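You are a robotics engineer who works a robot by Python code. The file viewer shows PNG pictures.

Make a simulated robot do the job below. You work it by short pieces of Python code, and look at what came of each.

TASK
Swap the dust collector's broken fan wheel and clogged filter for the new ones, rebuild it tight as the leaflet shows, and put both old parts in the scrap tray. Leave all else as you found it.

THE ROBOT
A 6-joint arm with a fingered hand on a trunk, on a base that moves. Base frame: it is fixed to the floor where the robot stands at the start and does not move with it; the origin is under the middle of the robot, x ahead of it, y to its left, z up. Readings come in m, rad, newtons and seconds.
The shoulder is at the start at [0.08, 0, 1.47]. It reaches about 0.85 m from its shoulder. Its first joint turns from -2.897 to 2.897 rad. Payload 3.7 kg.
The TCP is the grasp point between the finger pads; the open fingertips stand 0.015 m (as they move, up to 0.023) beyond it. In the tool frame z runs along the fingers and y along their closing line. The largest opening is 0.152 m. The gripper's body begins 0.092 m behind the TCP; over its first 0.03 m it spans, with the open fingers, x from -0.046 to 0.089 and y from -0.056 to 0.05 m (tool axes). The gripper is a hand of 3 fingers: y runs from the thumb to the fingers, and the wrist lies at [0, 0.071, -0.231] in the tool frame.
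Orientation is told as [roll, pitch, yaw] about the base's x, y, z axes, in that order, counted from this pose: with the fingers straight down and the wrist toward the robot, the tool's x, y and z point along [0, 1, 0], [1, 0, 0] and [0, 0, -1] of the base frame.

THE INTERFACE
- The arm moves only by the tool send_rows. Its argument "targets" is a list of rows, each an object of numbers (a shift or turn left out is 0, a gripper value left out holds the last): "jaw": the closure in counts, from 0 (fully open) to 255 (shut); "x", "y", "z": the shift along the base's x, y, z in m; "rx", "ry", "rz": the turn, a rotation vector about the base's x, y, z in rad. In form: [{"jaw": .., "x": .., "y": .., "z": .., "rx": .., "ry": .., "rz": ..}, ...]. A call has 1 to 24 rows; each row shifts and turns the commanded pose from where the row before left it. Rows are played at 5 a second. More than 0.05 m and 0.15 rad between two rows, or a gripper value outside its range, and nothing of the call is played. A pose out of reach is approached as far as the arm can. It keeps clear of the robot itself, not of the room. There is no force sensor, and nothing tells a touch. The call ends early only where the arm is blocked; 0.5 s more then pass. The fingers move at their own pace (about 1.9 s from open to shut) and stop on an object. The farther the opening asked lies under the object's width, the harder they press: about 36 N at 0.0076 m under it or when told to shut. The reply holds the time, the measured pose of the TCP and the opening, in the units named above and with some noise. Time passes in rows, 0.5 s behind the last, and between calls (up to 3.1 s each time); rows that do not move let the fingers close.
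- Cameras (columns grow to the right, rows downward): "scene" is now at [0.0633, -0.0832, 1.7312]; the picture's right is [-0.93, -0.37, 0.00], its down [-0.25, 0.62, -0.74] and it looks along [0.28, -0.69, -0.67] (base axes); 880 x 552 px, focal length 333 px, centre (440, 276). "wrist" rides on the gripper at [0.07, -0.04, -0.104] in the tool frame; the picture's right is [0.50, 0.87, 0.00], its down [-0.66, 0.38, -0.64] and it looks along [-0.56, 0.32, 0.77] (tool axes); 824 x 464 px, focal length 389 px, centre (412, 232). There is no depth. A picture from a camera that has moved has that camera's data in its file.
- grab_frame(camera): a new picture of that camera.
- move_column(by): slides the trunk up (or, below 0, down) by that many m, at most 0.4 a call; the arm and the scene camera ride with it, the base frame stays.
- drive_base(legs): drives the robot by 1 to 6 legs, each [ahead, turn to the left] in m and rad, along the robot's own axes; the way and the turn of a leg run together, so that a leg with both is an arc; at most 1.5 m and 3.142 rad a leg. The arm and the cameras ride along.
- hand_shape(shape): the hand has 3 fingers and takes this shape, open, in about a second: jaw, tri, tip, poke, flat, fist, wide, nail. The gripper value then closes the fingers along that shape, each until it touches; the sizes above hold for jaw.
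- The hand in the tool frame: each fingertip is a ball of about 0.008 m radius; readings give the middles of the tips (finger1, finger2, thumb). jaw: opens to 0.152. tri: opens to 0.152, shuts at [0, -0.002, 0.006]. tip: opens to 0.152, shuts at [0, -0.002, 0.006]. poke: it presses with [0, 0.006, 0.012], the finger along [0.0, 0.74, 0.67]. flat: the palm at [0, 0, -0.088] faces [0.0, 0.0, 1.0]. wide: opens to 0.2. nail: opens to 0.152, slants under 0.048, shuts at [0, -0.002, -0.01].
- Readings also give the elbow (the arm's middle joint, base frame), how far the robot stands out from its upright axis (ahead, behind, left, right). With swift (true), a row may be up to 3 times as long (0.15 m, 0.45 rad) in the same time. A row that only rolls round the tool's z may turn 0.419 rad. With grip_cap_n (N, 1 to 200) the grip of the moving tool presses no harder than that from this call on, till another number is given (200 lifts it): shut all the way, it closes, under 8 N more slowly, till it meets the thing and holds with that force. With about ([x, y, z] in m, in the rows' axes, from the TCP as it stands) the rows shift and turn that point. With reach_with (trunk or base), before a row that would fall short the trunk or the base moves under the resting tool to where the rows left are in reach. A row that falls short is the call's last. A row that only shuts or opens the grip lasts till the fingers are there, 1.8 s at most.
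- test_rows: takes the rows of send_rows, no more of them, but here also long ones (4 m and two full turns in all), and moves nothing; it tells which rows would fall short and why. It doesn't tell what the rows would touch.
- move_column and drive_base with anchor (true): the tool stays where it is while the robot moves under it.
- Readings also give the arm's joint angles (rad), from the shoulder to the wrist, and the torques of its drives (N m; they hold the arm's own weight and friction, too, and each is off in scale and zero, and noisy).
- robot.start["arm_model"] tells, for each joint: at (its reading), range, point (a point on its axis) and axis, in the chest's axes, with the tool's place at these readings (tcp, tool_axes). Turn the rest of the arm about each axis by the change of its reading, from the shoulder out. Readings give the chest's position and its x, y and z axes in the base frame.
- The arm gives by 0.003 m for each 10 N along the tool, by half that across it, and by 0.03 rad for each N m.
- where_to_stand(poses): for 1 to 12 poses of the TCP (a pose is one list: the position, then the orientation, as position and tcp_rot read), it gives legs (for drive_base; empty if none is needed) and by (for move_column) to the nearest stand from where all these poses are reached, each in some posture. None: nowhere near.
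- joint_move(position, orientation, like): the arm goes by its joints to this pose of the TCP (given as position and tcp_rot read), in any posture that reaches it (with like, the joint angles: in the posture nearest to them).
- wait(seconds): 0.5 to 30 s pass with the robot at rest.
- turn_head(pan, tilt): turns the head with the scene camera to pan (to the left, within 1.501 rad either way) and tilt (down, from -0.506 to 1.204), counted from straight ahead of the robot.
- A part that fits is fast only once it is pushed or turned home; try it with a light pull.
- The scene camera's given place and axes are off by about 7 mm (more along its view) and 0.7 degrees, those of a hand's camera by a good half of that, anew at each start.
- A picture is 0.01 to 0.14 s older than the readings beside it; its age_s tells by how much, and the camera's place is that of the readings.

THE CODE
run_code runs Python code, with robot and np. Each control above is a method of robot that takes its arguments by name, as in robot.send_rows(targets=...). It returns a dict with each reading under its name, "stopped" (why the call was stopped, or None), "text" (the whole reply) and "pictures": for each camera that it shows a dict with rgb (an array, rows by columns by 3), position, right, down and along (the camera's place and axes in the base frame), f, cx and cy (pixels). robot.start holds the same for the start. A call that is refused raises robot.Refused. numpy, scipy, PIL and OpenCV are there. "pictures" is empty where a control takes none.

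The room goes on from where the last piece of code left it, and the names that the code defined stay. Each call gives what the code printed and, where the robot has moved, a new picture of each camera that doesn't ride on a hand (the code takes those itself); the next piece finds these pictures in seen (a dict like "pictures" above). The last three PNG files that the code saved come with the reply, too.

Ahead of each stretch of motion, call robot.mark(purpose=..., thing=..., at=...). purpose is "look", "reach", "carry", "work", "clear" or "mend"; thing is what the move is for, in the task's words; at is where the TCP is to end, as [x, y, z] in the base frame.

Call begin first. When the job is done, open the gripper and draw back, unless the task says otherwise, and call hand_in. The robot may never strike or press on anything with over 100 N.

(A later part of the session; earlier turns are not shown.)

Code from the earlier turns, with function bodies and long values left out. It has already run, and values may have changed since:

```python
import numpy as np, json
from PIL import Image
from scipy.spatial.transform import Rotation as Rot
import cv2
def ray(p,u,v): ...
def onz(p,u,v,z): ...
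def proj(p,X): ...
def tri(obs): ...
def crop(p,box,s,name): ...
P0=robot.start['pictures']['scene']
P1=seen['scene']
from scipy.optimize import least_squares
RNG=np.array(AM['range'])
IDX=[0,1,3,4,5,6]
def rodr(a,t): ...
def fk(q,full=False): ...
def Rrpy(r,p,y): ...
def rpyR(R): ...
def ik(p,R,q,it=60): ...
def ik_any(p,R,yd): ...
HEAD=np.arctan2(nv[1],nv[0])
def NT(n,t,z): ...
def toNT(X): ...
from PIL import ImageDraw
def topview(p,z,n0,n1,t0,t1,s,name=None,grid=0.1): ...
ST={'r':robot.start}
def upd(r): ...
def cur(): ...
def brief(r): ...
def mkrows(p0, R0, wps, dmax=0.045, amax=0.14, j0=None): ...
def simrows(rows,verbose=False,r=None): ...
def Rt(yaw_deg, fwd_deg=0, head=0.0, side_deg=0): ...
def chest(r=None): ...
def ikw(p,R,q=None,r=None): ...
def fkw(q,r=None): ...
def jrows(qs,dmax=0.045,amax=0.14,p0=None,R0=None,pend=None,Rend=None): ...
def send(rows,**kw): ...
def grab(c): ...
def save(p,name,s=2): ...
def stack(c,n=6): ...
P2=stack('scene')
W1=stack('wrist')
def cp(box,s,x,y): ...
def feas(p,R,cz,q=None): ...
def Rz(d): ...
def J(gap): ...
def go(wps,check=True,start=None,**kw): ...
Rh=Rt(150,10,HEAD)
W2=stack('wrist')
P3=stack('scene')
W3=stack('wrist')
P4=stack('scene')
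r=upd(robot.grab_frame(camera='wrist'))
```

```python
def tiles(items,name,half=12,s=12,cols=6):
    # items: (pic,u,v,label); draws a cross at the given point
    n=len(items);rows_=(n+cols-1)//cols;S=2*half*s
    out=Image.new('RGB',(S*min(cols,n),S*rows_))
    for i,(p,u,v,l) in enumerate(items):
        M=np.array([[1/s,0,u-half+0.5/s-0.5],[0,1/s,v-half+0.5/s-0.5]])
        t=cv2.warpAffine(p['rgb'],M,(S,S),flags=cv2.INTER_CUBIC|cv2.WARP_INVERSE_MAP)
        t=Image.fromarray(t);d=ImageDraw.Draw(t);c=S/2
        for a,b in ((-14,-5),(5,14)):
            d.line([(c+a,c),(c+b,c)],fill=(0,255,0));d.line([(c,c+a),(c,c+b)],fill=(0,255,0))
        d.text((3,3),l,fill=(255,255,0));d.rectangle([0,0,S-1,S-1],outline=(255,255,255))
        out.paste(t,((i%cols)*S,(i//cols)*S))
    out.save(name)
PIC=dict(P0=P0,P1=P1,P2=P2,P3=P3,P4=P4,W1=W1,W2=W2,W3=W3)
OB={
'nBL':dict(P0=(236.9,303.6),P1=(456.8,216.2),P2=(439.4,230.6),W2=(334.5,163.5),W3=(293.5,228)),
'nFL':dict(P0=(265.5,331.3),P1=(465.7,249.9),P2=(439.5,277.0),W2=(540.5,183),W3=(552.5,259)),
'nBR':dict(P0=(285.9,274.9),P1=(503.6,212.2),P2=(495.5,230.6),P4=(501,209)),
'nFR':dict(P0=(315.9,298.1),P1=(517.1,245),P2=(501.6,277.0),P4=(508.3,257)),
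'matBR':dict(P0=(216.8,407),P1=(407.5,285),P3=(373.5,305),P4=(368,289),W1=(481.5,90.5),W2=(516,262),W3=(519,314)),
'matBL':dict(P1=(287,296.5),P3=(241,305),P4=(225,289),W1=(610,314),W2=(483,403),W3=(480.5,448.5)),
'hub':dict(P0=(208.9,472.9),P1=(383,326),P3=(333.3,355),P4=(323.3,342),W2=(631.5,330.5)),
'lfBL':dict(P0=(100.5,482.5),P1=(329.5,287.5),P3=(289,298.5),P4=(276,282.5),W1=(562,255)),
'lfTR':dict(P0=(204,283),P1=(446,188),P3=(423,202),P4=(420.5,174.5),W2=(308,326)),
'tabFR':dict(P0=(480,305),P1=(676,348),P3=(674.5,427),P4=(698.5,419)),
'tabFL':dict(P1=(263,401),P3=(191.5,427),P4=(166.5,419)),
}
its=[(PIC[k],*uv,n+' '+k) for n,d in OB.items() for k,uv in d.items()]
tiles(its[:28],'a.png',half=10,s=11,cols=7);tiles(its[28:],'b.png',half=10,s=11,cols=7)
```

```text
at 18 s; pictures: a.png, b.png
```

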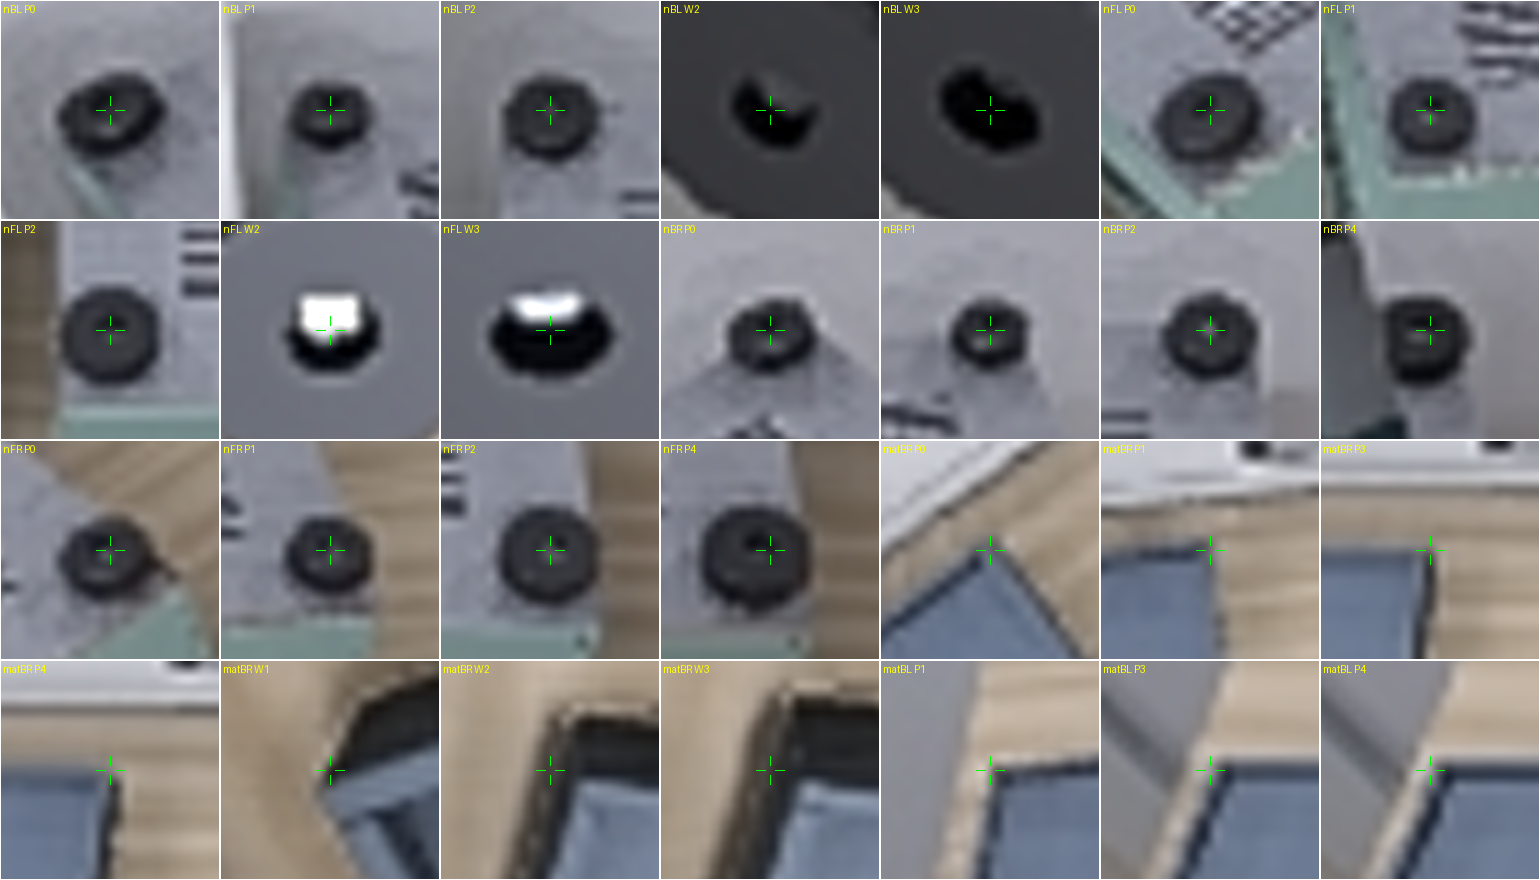

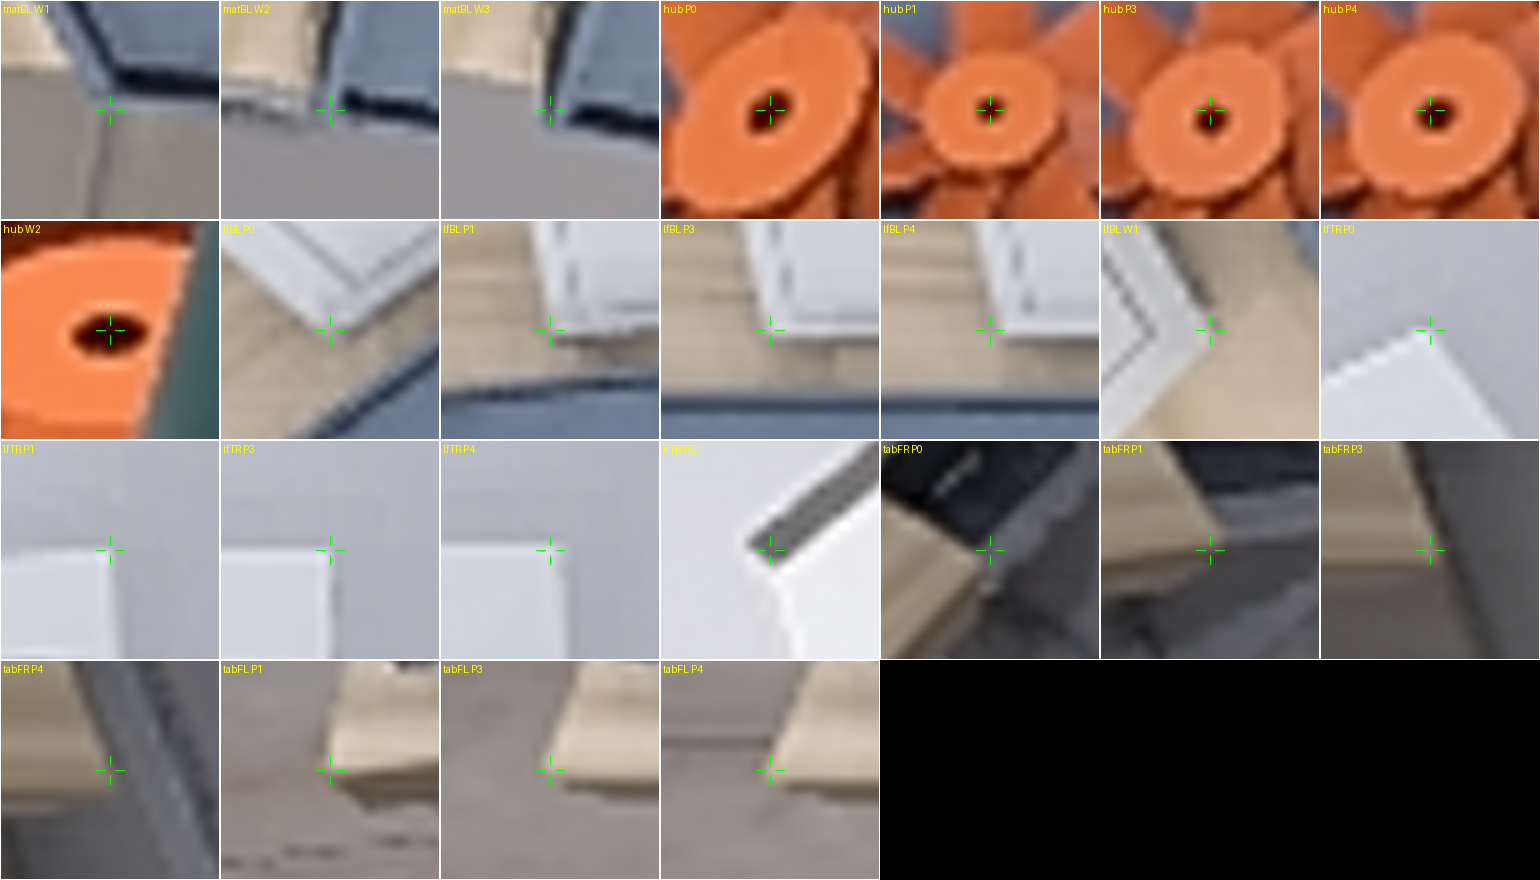

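```python
def adj(n,k,dx,dy,s=11): u,v=OB[n][k];OB[n][k]=(u+dx/s,v+dy/s)
for a in [('nBL','W2',2,0),('nBL','W3',0,-1),('nFL','W2',2,1),('nFL','W3',1,4),('nFL','P0',-1,3),('nFL','P1',1,2),('nFL','P2',0,1),('nBR','P0',1,2),('nBR','P4',-6,5),('nFR','P0',-2,3),('nFR','P4',-14,3),('nFR','P2',0,2),
 ('matBR','P0',2,-8),('matBR','P1',5,-5),('matBR','P3',6,-2),('matBR','P4',10,2),('matBR','W1',-12,24),('matBR','W2',24,8),('matBR','W3',24,10),
 ('matBL','P1',-4,-3),('matBL','P3',0,-4),('matBL','P4',3,-5),('matBL','W1',-12,-8),('matBL','W2',-8,8),('matBL','W3',-2,18),
 ('hub','P0',-1,3),('hub','P3',1,9),('hub','P4',5,4),('hub','W2',0,4),('lfBL','P0',3,5),('lfBL','P1',2,8),('lfBL','P3',2,7),('lfBL','P4',12,5),('lfBL','W1',5,0),
 ('lfTR','P0',-2,-4),('lfTR','P4',12,-6),('lfTR','W2',2,18),('lfTR','P1',0,-4),('lfTR','P3',0,-2),
 ('tabFR','P0',-4,14),('tabFR','P1',14,-8),('tabFR','P3',16,12),('tabFR','P4',8,18),('tabFL','P1',-6,6),('tabFL','P3',-12,8),('tabFL','P4',-10,12)]: adj(*a)
OB['hA']=dict(W2=(398.5,56.5),W3=(364.5,104));OB['hB']=dict(W2=(399.5,70.5),W3=(365.5,123));OB['hC']=dict(W2=(483,61.5),W3=(479,112));OB['hD']=dict(W2=(481.5,75),W3=(476.5,131))
CAL={'P':np.zeros(6),'W':np.zeros(6)}
def corr(p,x):
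    C=np.stack([p['right'],p['down'],p['along']],1);u,_,v=np.linalg.svd(C);C=u@v
    q=dict(p);q['position']=np.array(p['position'])+C@x[:3];C2=C@Rot.from_rotvec(x[3:6]).as_matrix()
    q['right'],q['down'],q['along']=C2.T;return q
def cc(p): return corr(p,CAL['W' if p['f']>360 else 'P'])
def BA(OB,PIC,extra=None,verbose=True,sigP=0.5,sigW=0.5,pose_sig=None):
    names=list(OB);X0=[tri([(cc(PIC[k]),*uv) for k,uv in OB[n].items()])[0] for n in names]
    keys=sorted({k for n in names for k in OB[n]})
    def unpack(x):
        pics={}
        for i,k in enumerate(keys):
            pics[k]=corr(corr(PIC[k],x[:6] if k[0]=='P' else x[6:12]),x[12+6*i:18+6*i])
        return pics,dict(zip(names,x[12+6*len(keys):].reshape(-1,3)))
    def res(x):
        pics,X=unpack(x);o=[x[:3]/0.005,x[3:6]/0.009,x[6:9]/0.003,x[9:12]/0.005]
        for i,k in enumerate(keys):
            sg=(0.003,0.003) if k in('P0','P1','W0') else (0.0003,0.0008)
            o+=[x[12+6*i:15+6*i]/sg[0],x[15+6*i:18+6*i]/sg[1]]
        for n in names:
            for k,uv in OB[n].items(): o.append((proj(pics[k],X[n])-uv)/(sigP if k[0]=='P' else sigW))
        if extra: o.append(np.array(extra(X)))
        return np.concatenate(o)
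    x0=np.r_[CAL['P'],CAL['W'],np.zeros(6*len(keys)),np.ravel(X0)]
    s=least_squares(res,x0,loss='soft_l1',f_scale=1.5,x_scale=0.001);pics,X=unpack(s.x)
    cov=np.linalg.pinv(s.jac.T@s.jac);sd=np.sqrt(np.diag(cov))
    if verbose:
        print('P',s.x[:6],sd[:6]);print('W',s.x[6:12],sd[6:12])
        for i,n in enumerate(names): print(n,toNT(X[n]),sd[12+6*len(keys)+3*i:][:3].round(4),{k:(proj(pics[k],X[n])-uv).round(1).tolist() for k,uv in OB[n].items()})
    return s.x,X
def ex(X): return [(X['nBL'][2]-X[k][2])/0.0005 for k in('nFL','nBR','nFR')]+[(X['matBR'][2]-X['matBL'][2])/0.001,(X['tabFR'][2]-X['tabFL'][2])/0.001,(X['tabFL'][2]+0.008-X['matBL'][2])/0.004]
x,X=BA(OB,PIC,ex)
```

```text
P [ 0.0001  0.0002 -0.0012 -0.011   0.0016  0.0015] [0.003  0.0034 0.0034 0.0034 0.0031 0.0032]
W [-0.0005 -0.0009 -0.0024 -0.0032  0.0017  0.0009] [0.0019 0.0028 0.0018 0.0026 0.0035 0.003 ]
nBL [ 1.0303 -0.1895  0.9594] [0.0017 0.0021 0.0028] {'P0': [-0.1, -0.3], 'P1': [0.1, -0.1], 'P2': [0.2, -0.0], 'W2': [0.5, 0.4], 'W3': [-0.3, -0.2]}
nFL [ 0.8568 -0.1893  0.9596] [0.0018 0.0021 0.0027] {'P0': [-0.0, 0.1], 'P1': [0.1, 0.1], 'P2': [0.0, 0.1], 'W2': [-0.1, 0.2], 'W3': [0.0, -0.2]}
nBR [ 1.0295 -0.3608  0.9594] [0.0024 0.0027 0.0028] {'P0': [0.1, -0.0], 'P1': [0.1, -0.1], 'P2': [0.1, 0.2], 'P4': [-0.3, -0.1]}
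nFR [ 0.8571 -0.3605  0.9594] [0.0022 0.0026 0.0028] {'P0': [-0.0, 0.2], 'P1': [0.1, 0.1], 'P2': [-0.0, -0.1], 'P4': [0.1, -0.1]}
matBR [0.8362 0.0097 0.8429] [0.0019 0.0019 0.003 ] {'P0': [0.1, -0.4], 'P1': [-0.4, -0.2], 'P3': [-0.4, 0.0], 'P4': [-0.5, -0.3], 'W1': [0.1, -0.1], 'W2': [0.2, -0.4], 'W3': [-0.1, 0.0]}
matBL [0.8382 0.4096 0.8427] [0.0028 0.0024 0.0032] {'P1': [-0.1, 0.3], 'P3': [0.1, -0.4], 'P4': [0.1, -0.3], 'W1': [0.3, -0.2], 'W2': [0.0, -0.2], 'W3': [-0.3, 0.7]}
hub [0.6671 0.0943 0.864 ] [0.0023 0.0021 0.0031] {'P0': [-0.1, -0.0], 'P1': [-0.0, -0.1], 'P3': [0.1, 0.2], 'P4': [0.0, 0.0], 'W2': [-0.0, -0.0]}
lfBL [0.8592 0.2726 0.8368] [0.0029 0.0022 0.0035] {'P0': [0.1, 0.4], 'P1': [0.1, 0.1], 'P3': [-0.1, 0.2], 'P4': [0.3, 0.3], 'W1': [-0.4, 0.3]}
lfTR [ 1.0091 -0.1447  1.0961] [0.0017 0.002  0.0026] {'P0': [-0.0, -0.0], 'P1': [-0.1, 0.3], 'P3': [0.1, -0.2], 'P4': [0.0, 0.3], 'W2': [-0.0, 0.1]}
tabFR [ 0.4945 -0.7677  0.833 ] [0.0035 0.0052 0.0043] {'P0': [0.0, 0.1], 'P1': [0.0, -0.1], 'P3': [-0.0, 0.1], 'P4': [0.1, -0.1]}
tabFL [0.4953 0.4212 0.833 ] [0.0032 0.0034 0.0042] {'P1': [-0.0, -0.2], 'P3': [0.0, 0.2], 'P4': [-0.0, 0.0]}
hA [ 0.9727 -0.2805  0.9581] [0.0022 0.0024 0.0044] {'W2': [-0.3, -0.2], 'W3': [0.2, 0.1]}
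hB [ 0.9708 -0.2733  0.9652] [0.0022 0.0024 0.0042] {'W2': [-0.4, -0.2], 'W3': [0.3, 0.2]}
hC [ 0.9135 -0.2784  0.9523] [0.0019 0.0026 0.0049] {'W2': [0.3, 0.0], 'W3': [-0.2, -0.0]}
hD [ 0.9136 -0.2723  0.9618] [0.0019 0.0026 0.0044] {'W2': [0.2, 0.0], 'W3': [-0.1, -0.0]}
at 18 s; pictures: none, as the robot has not moved
```

```python
CAL['P']=x[:6].copy();CAL['W']=x[6:12].copy()
crop(W3,(345,75,505,150),9,'a.png');crop(W3,(510,215,600,290),12,'b.png')
for a,b in [((1067,156),(1090,266)),((1037,304),(1050,438)),((708,134),(620,229)),((722,277),(648,394)),((703,82),(608,165)),((1079,101),(1107,198))]:
    Xp,rs=tri([(cc(W2),a[0]/2,a[1]/2),(cc(W3),b[0]/2,b[1]/2)]);print(toNT(Xp),rs)
for z in (0.958,0.962,0.966):
    print(z,[toNT(onz(cc(W3),*OB[k]['W3'],z))[:2] for k in('hA','hB','hC','hD')])
```

```text
[ 0.8771 -0.267   0.9459] [array([ 0.1, -0. ]), array([-0.2,  0.1])]
[ 0.8769 -0.2079  0.9453] [array([ 0.6, -0.1]), array([-0.8,  0.1])]
[ 1.0096 -0.2674  0.9465] [array([0.2, 0.2]), array([-0.3, -0.3])]
[ 1.0098 -0.2085  0.9457] [array([-0.2, -0.1]), array([0.3, 0.2])]
[ 1.0096 -0.2858  0.9469] [array([0.1, 0.1]), array([-0.1, -0.2])]
[ 0.8767 -0.2851  0.9446] [array([ 0., -0.]), array([-0.,  0.])]
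0.958 [array([ 0.9726, -0.2807]), array([ 0.9729, -0.2702]), array([ 0.9132, -0.281 ]), array([ 0.9134, -0.2707])]
0.962 [array([ 0.9714, -0.2824]), array([ 0.9716, -0.2721]), array([ 0.9133, -0.2826]), array([ 0.9134, -0.2726])]
0.966 [array([ 0.9702, -0.2841]), array([ 0.9704, -0.274 ]), array([ 0.9133, -0.2843]), array([ 0.9134, -0.2745])]
at 18 s; pictures: a.png, b.png
```

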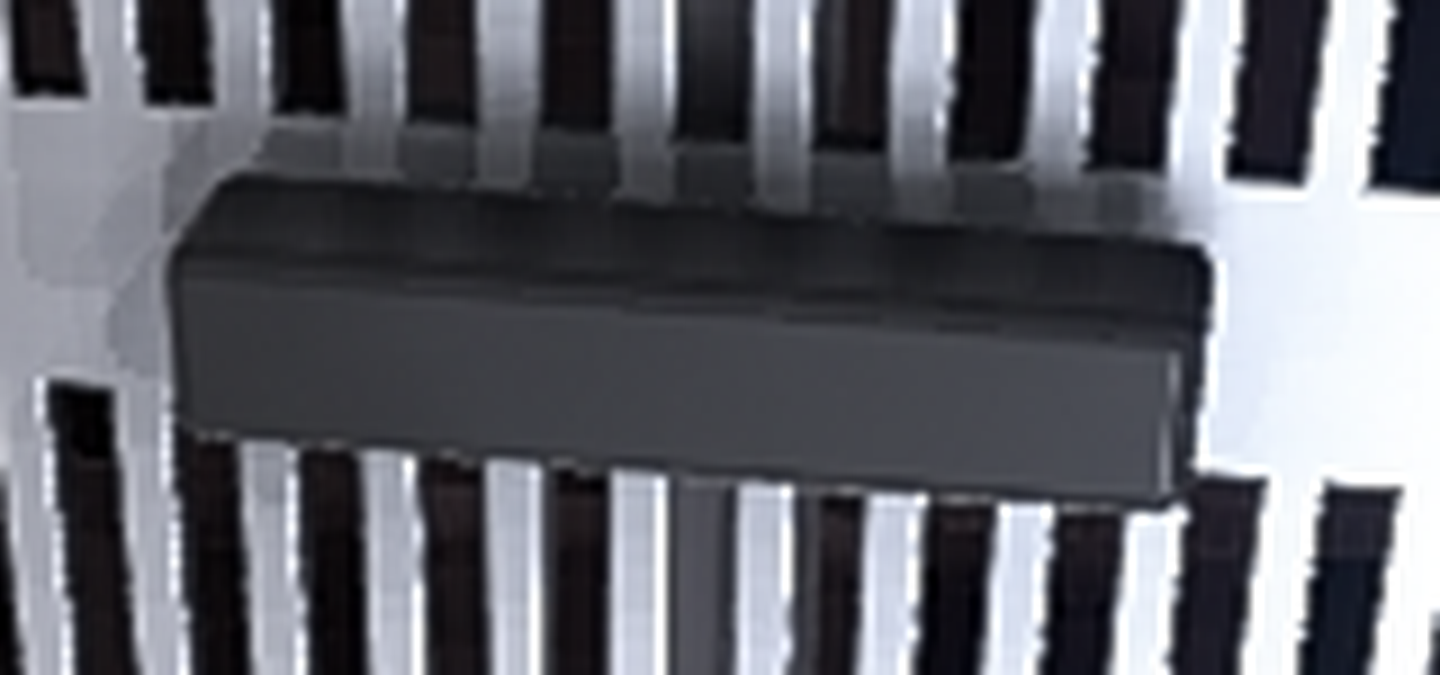

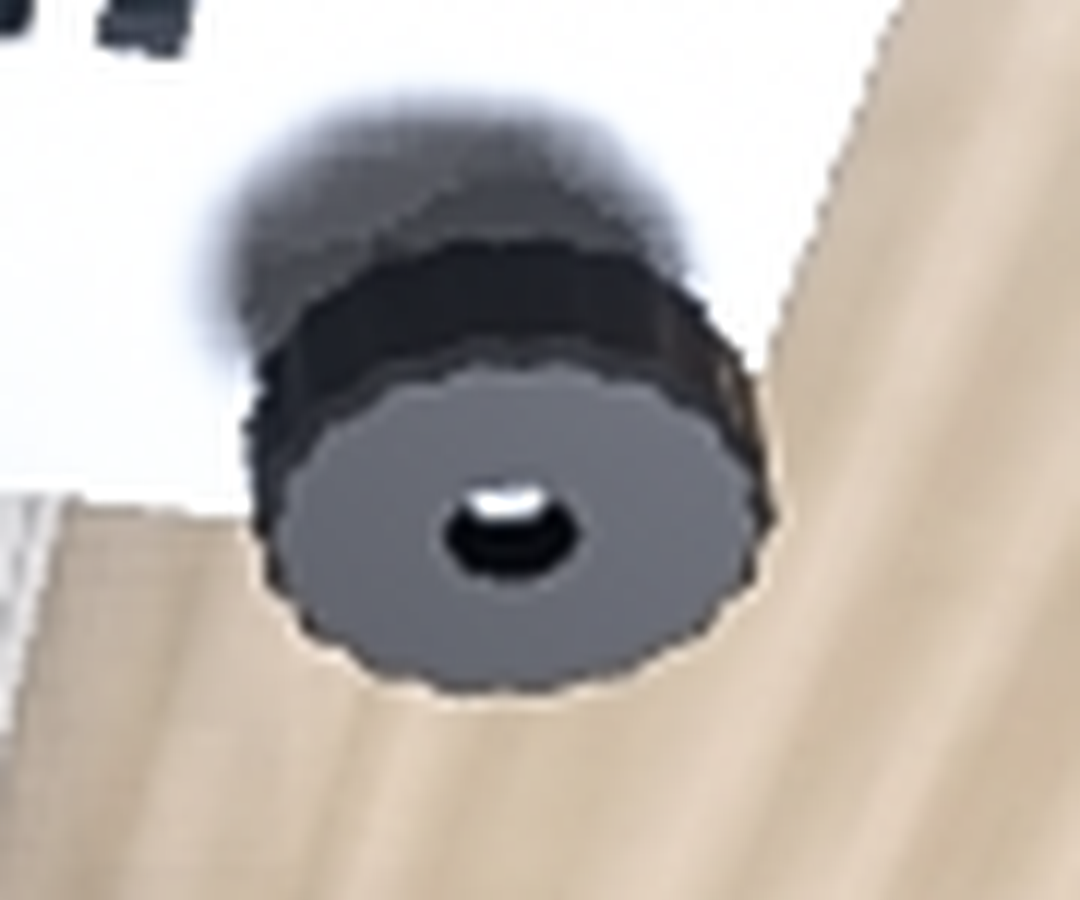

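```python
print(ST['r']['fingertips'],ST['r']['finger_gap'])
for f_ in (0,3):
  for cz in (1.33,1.31,1.29):
    R=Rt(150,f_,HEAD)
    print(f_,cz,feas(NT(0.9432,-0.272,0.962),R,cz),feas(NT(0.72,-0.245,0.972),R,cz))
for gap in (0.152,0.12,0.1,0.08,0.06,0.04,0.03,0.02,0.01):
    print(gap,robot.test_rows(targets=[dict(jaw=J(gap))])['text'])
```

```text
[[0.0508, 0.0292, 0.0062], [-0.0514, 0.0289, 0.0062], [0.0004, -0.0581, 0.006]] 0.0992
0 1.33 (np.float64(0.36), array([ 0.0853,  1.0426,  0.    ,  0.6773, -0.3142, -1.0915, -2.6461])) (np.float64(0.16), array([ 0.0613,  0.372 ,  0.    ,  2.0701, -0.2995, -1.7888, -2.8415]))
0 1.31 (np.float64(0.33), array([ 0.0853,  1.0491,  0.    ,  0.7389, -0.3042, -1.1564, -2.6691])) (np.float64(0.14), array([ 0.0613,  0.4143,  0.    ,  2.0971, -0.3048, -1.855 , -2.8628]))
0 1.29 (np.float64(0.31), array([ 0.0853,  1.0624,  0.    ,  0.7861, -0.297 , -1.2141, -2.6884])) (np.float64(0.09), array([ 0.0613,  0.4599,  0.    ,  2.1197, -0.3116, -1.9199, -2.8846]))
3 1.33 (np.float64(0.35), array([ 0.0871,  0.9711,  0.    ,  0.8188, -0.3063, -1.1082, -2.6532])) (np.float64(0.17), array([ 0.0634,  0.338 ,  0.    ,  2.1125, -0.2932, -1.7471, -2.8274]))
3 1.31 (np.float64(0.33), array([ 0.0871,  0.983 ,  0.    ,  0.8694, -0.2977, -1.1679, -2.6736])) (np.float64(0.15), array([ 0.0634,  0.3813,  0.    ,  2.1407, -0.2976, -1.8155, -2.8487]))
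3 1.29 (np.float64(0.31), array([ 0.0871,  0.9998,  0.    ,  0.9098, -0.2912, -1.2226, -2.6915])) (np.float64(0.12), array([ 0.0634,  0.428 ,  0.    ,  2.1644, -0.3036, -1.8828, -2.8704]))
0.152 every row is in reach
fingertips at the last pose, as now bent (base frame): [[0.742, -0.568, 1.031], [0.818, -0.499, 1.039], [0.837, -0.598, 1.048]]
0.12 every row is in reach
fingertips at the last pose, as now bent (base frame): [[0.742, -0.568, 1.031], [0.818, -0.499, 1.039], [0.837, -0.598, 1.048]]
0.1 every row is in reach
fingertips at the last pose, as now bent (base frame): [[0.742, -0.568, 1.031], [0.818, -0.499, 1.039], [0.837, -0.598, 1.048]]
0.08 every row is in reach
fingertips at the last pose, as now bent (base frame): [[0.742, -0.568, 1.031], [0.818, -0.499, 1.039], [0.837, -0.598, 1.048]]
0.06 every row is in reach
fingertips at the last pose, as now bent (base frame): [[0.742, -0.568, 1.031], [0.818, -0.499, 1.039], [0.837, -0.598, 1.048]]
0.04 every row is in reach
fingertips at the last pose, as now bent (base frame): [[0.742, -0.568, 1.031], [0.818, -0.499, 1.039], [0.837, -0.598, 1.048]]
0.03 every row is in reach
fingertips at the last pose, as now bent (base frame): [[0.742, -0.568, 1.031], [0.818, -0.499, 1.039], [0.837, -0.598, 1.048]]
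0.02 every row is in reach
fingertips at the last pose, as now bent (base frame): [[0.742, -0.568, 1.031], [0.818, -0.499, 1.039], [0.837, -0.598, 1.048]]
0.01 every row is in reach
fingertips at the last pose, as now bent (base frame): [[0.742, -0.568, 1.031], [0.818, -0.499, 1.039], [0.837, -0.598, 1.048]]
at 18 s; pictures: scene
```

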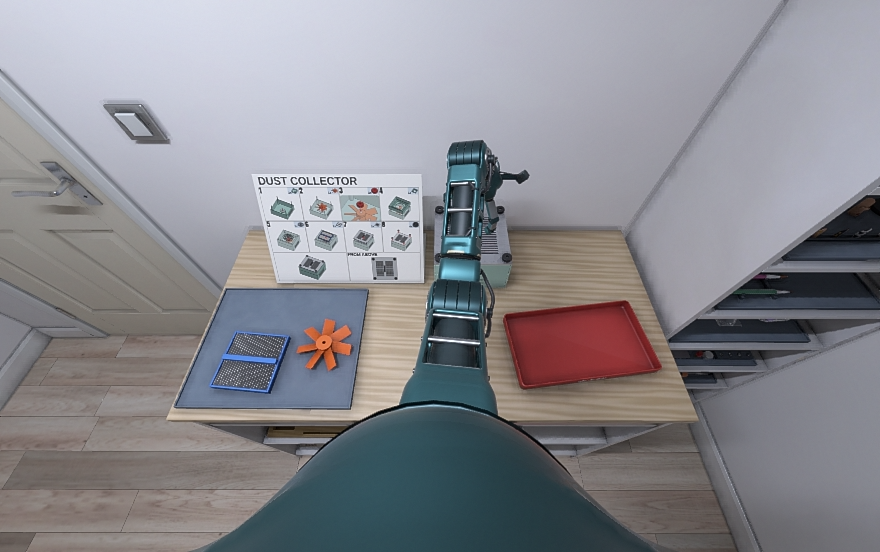

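```python
Rh=Rt(150,0,HEAD)
r=go([dict(p=NT(0.9432,-0.2807,1.035),R=Rh,jaw=J(0.048),n=4)])
r=upd(robot.move_column(by=-0.05));brief(r);print(r['fingertips'])
W4=stack('wrist');save(W4,'a.png')
def tipsw(r=None):
    r=r or ST['r'];R=Rrpy(*r['tcp_rot']);return np.array(r['position'])+np.array(r['fingertips'])@R.T
def overlay(p,name,pts=(),lines=(),s=2,box=None,tips=True):
    q=cc(p);im=Image.fromarray(p['rgb'])
    box=box or (0,0,im.width,im.height)
    im=im.crop(box).resize((int((box[2]-box[0])*s),int((box[3]-box[1])*s)),Image.LANCZOS);d=ImageDraw.Draw(im)
    def P(X): return tuple(((proj(q,X)-box[:2])*s).tolist())
    for X in pts:
        u,v=P(X);d.line([(u-6,v),(u+6,v)],fill=(0,255,0));d.line([(u,v-6),(u,v+6)],fill=(0,255,0))
    for L in lines: d.line([P(X) for X in L],fill=(255,0,255))
    if tips:
        for X in tipsw():
            u,v=P(X);rr=0.008*q['f']/((X-q['position'])@q['along'])*s;d.ellipse([u-rr,v-rr,u+rr,v+rr],outline=(255,255,0))
    im.save(name)
def rect(n,t,z,dn,dt,ang=0):
    a=np.radians(ang);return [NT(n+i*dn*np.cos(a)-j*dt*np.sin(a),t+i*dn*np.sin(a)+j*dt*np.cos(a),z) for i,j in((1,1),(1,-1),(-1,-1),(-1,1),(1,1))]
def circ(X,r,k=36): return [np.array(X)+r*np.array([np.cos(a),np.sin(a),0]) for a in np.linspace(0,2*np.pi,k+1)]
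overlay(W4,'a.png',pts=[X['nBL'],X['nFL']],lines=[rect(0.9432,-0.276,0.96,0.03,0.006),rect(0.9432,-0.276,0.946,0.03,0.006)])
```

```text
t 19.6 stop None pos [0.8086, -0.5598, 1.0333] NT [ 0.9427 -0.2801  1.0333] rot [-0.006, -0.001, 2.3] gap 0.0489 
  q [0.101, 1.049, 0.0, 0.747, -0.29, -1.159, -2.686] tau [0.05, 19.08, -0.44, 5.88, -0.18, 0.79, -0.17] chest 1.3798
t 20.8 stop None pos [0.8087, -0.5601, 0.9842] NT [ 0.9429 -0.2803  0.9842] rot [-0.006, -0.001, 2.3] gap 0.049 
  q [0.101, 1.049, 0.0, 0.744, -0.29, -1.155, -2.684] tau [-0.11, 17.96, -0.21, 5.83, -0.23, 0.83, -0.14] chest 1.3334
[[0.0284, 0.0161, 0.0058], [-0.0287, 0.0163, 0.0063], [0.0011, -0.0313, 0.0057]]
at 21 s; pictures: scene, a.png
```

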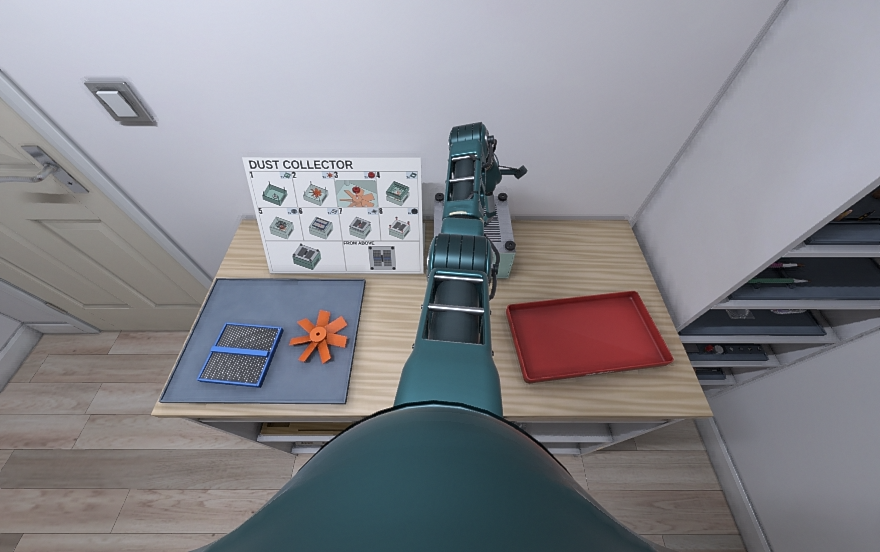

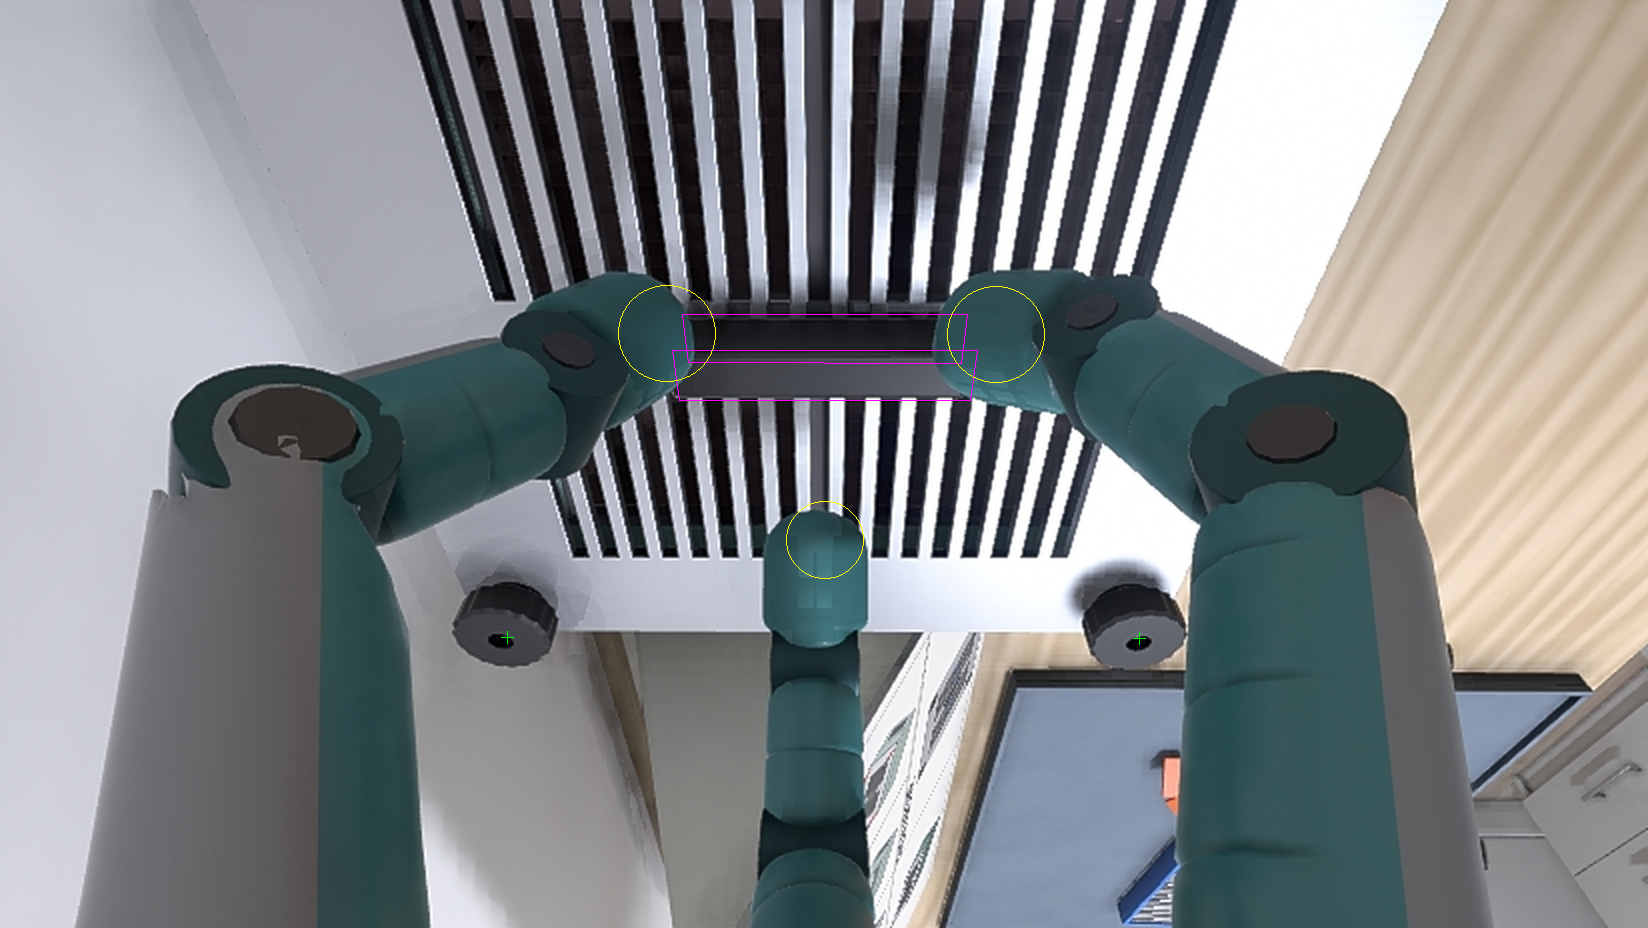

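```python
r=go([dict(p=NT(0.942,-0.2807,0.9615),n=3),dict(jaw=255),dict(n=1)]);print(r['fingertips'])
W5=stack('wrist',3)
robot.mark(purpose='carry',thing='dust collector',at=list(map(float,NT(0.72,-0.25,0.9615))))
r=send([dict(z=0.004),dict(z=0.004)]);brief(r);print(r['fingertips'])
W6=stack('wrist',3);save(W5,'a.png',1.5);save(W6,'b.png',1.5)
```

```text
t 23.1 stop None pos [0.8077, -0.5606, 0.9612] NT [ 0.9421 -0.2811  0.9612] rot [-0.006, 0.001, 2.3] gap 0.0246 
  q [0.101, 1.031, 0.0, 0.691, -0.3, -1.087, -2.662] tau [-0.59, 16.19, -0.39, 5.28, -0.1, 0.31, -0.14] chest 1.3334
[[0.0182, 0.01, 0.0055], [-0.0163, 0.0092, 0.006], [0.0005, -0.0206, 0.0059]]
t 24.0 stop None pos [0.8058, -0.5606, 0.9685] NT [ 0.9403 -0.2817  0.9685] rot [-0.006, -0.001, 2.302] gap 0.0208 
  q [0.101, 1.033, 0.0, 0.717, -0.295, -1.115, -2.674] tau [-1.29, 18.89, -0.31, 6.46, 0.33, 0.75, 0.02] chest 1.3313
[[0.0136, 0.0089, 0.007], [-0.0149, 0.009, 0.0058], [0.0004, -0.0208, 0.0064]]
at 24 s; pictures: scene, a.png, b.png
```

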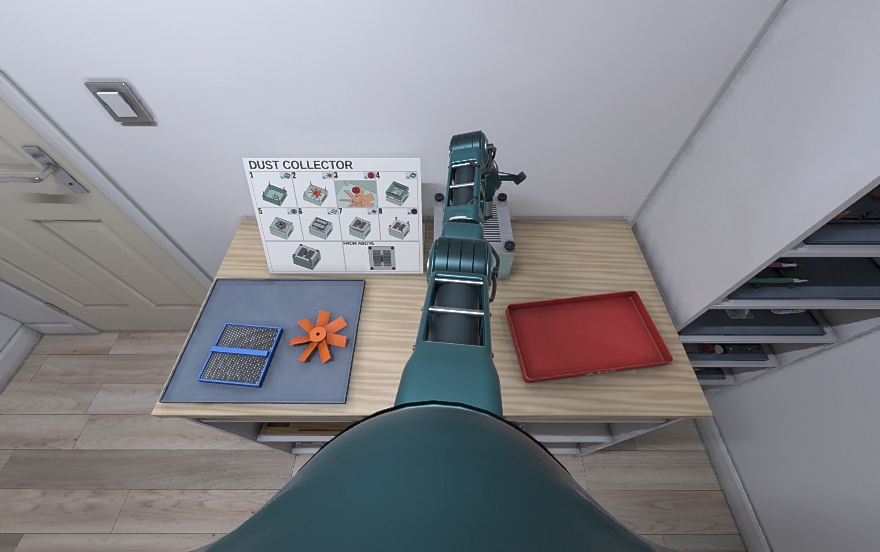

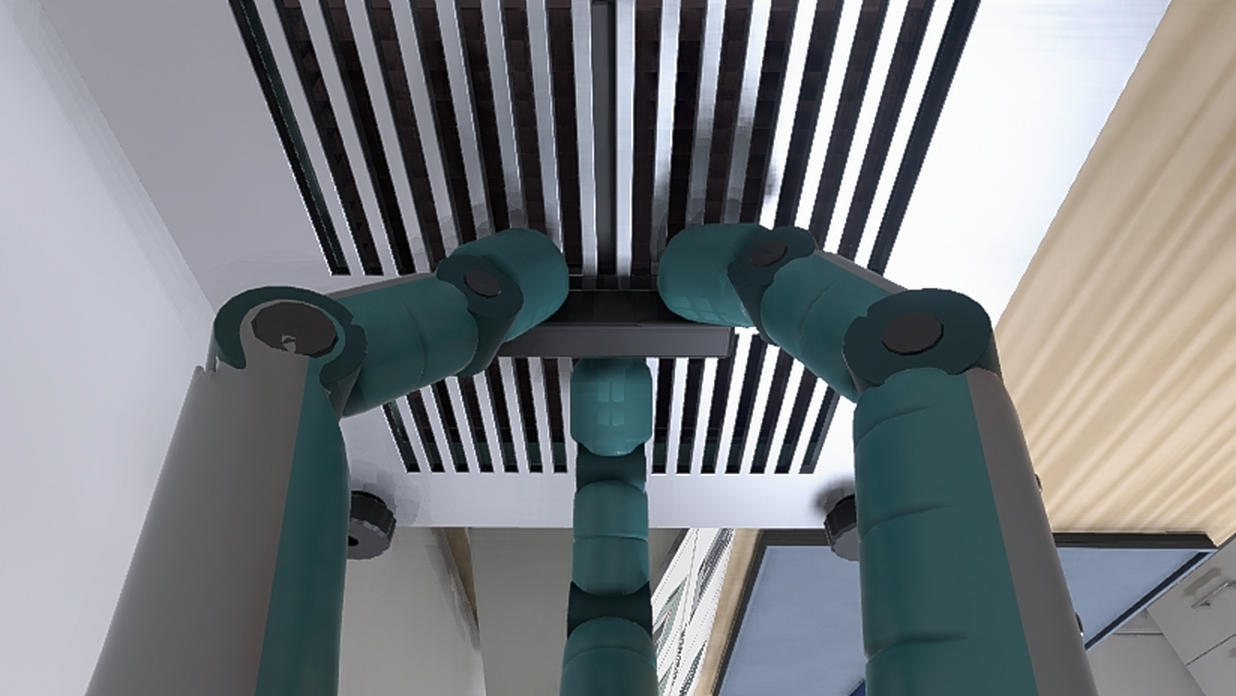

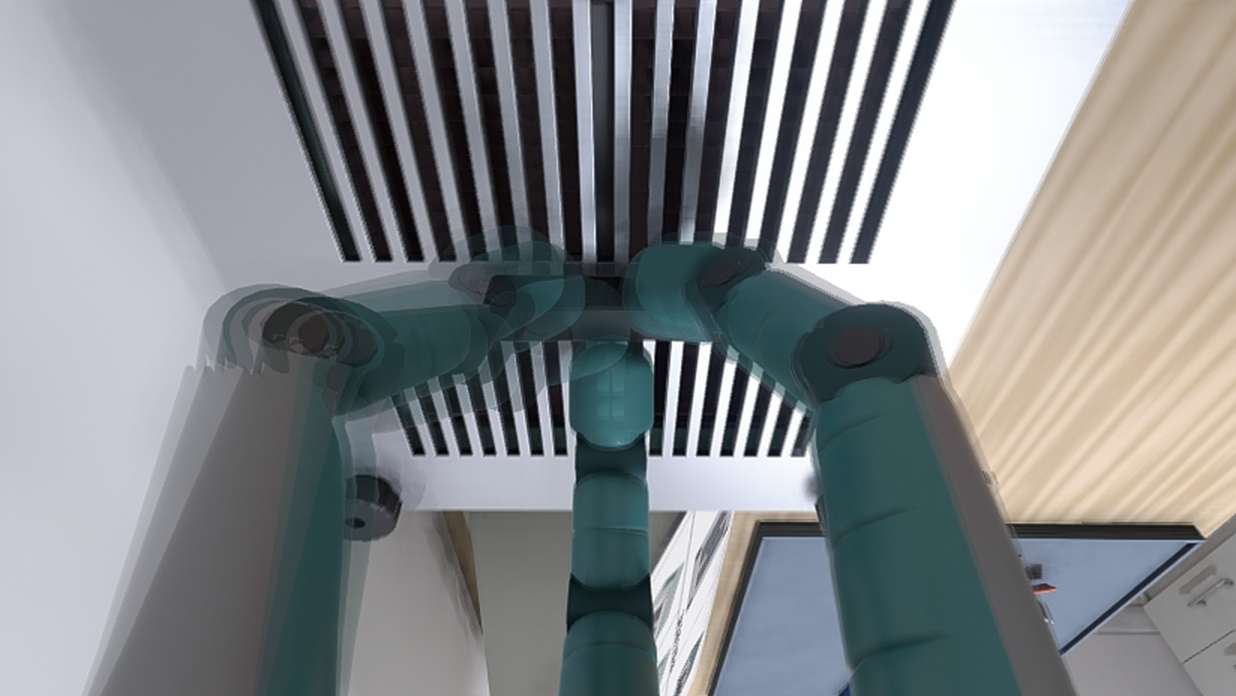

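```python
r=upd(robot.wait(seconds=0.5));brief(r);print(r['fingertips'])
W7=stack('wrist',3);overlay(W7,'a.png',pts=[X['nBL'],X['nFL']],lines=[rect(0.9432,-0.276,0.96,0.03,0.006),rect(0.9432,-0.276,0.946,0.03,0.006)])
```

```text
t 26.9 stop None pos [0.8068, -0.5616, 0.9703] NT [ 0.9416 -0.2823  0.9703] rot [-0.005, -0.001, 2.306] gap 0.0168 
  q [0.103, 1.033, 0.0, 0.721, -0.293, -1.117, -2.681] tau [-2.24, 17.73, -0.23, 5.72, 0.69, 0.78, 0.25] chest 1.3334
[[0.0096, 0.0066, 0.0045], [-0.0124, 0.0067, 0.0046], [-0.0004, 0.0022, -0.0058]]
at 27 s; pictures: scene, a.png
```

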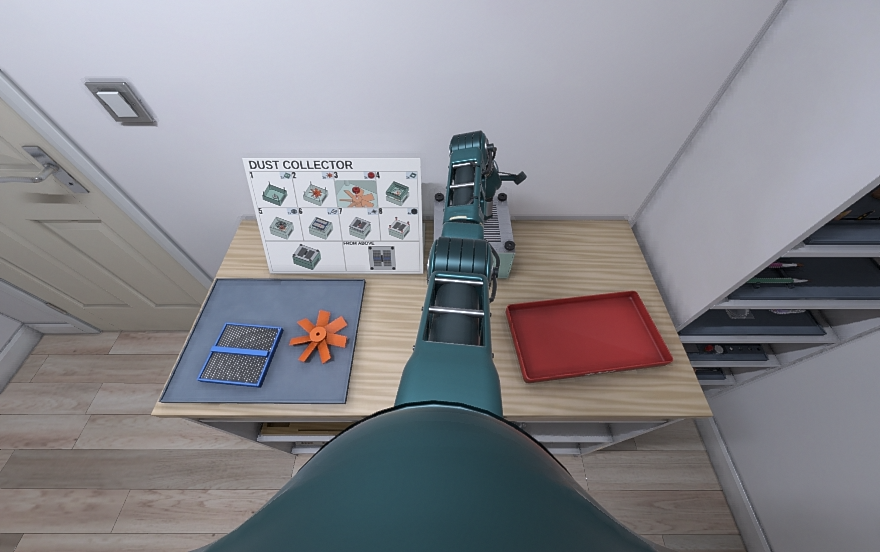

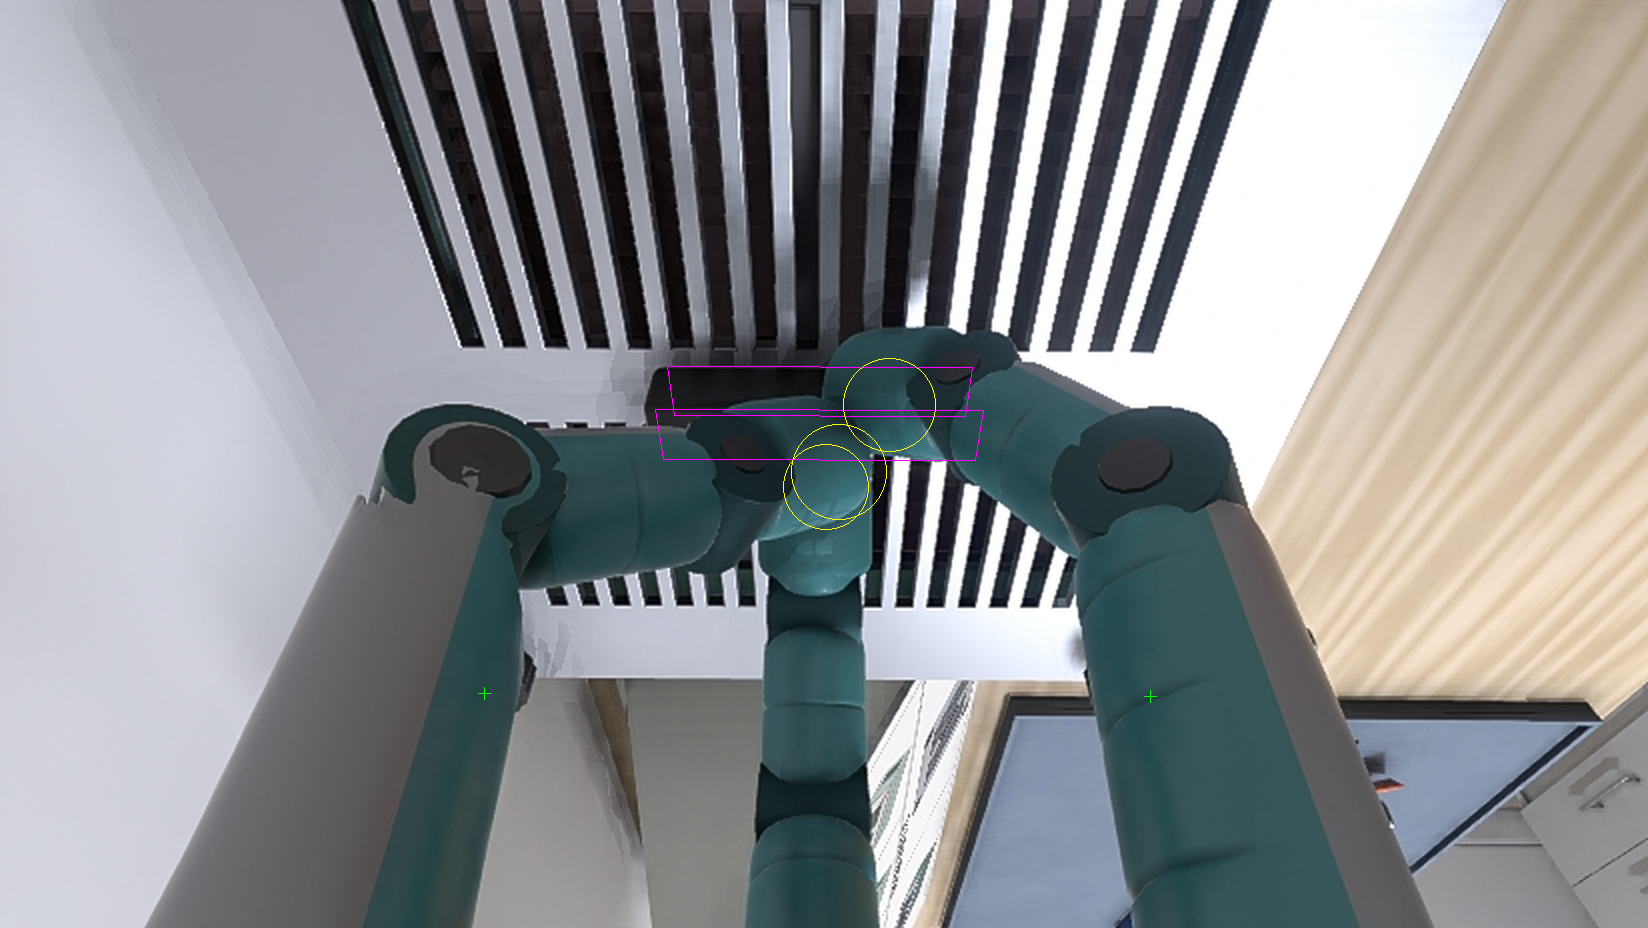

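```python
robot.mark(purpose='mend',thing='dust collector (lid handle)',at=list(map(float,NT(0.943,-0.281,0.959))))
r=send([dict(jaw=J(0.044))]);brief(r);print(r['fingertips'])
r=go([dict(p=NT(0.944,-0.281,0.958),n=3)]);print(r['fingertips'])
W8=stack('wrist',3);overlay(W8,'a.png',pts=[X['nBL'],X['nFL']],lines=[rect(0.9432,-0.276,0.96,0.03,0.006),rect(0.9432,-0.276,0.946,0.03,0.006)])
```

```text
t 28.5 stop None pos [0.8072, -0.5593, 0.9689] NT [ 0.9413 -0.28    0.9689] rot [-0.007, 0.0, 2.302] gap 0.0454 
  q [0.101, 1.033, 0.0, 0.717, -0.295, -1.115, -2.672] tau [0.13, 18.75, -0.31, 5.87, -0.21, 0.73, -0.16] chest 1.3322
[[0.0266, 0.0148, 0.0063], [-0.0268, 0.0153, 0.0055], [-0.0002, -0.0307, 0.0061]]
t 29.4 stop None pos [0.808, -0.5613, 0.9621] NT [ 0.9426 -0.2817  0.9621] rot [-0.007, 0.001, 2.302] gap 0.0457 
  q [0.103, 1.052, 0.0, 0.644, -0.3, -1.061, -2.656] tau [0.2, 16.33, -0.24, 4.67, -0.18, 0.56, -0.16] chest 1.3321
[[0.0266, 0.0148, 0.0063], [-0.0255, 0.0156, 0.0065], [-0.0002, -0.0307, 0.0061]]
at 29 s; pictures: scene, a.png
```

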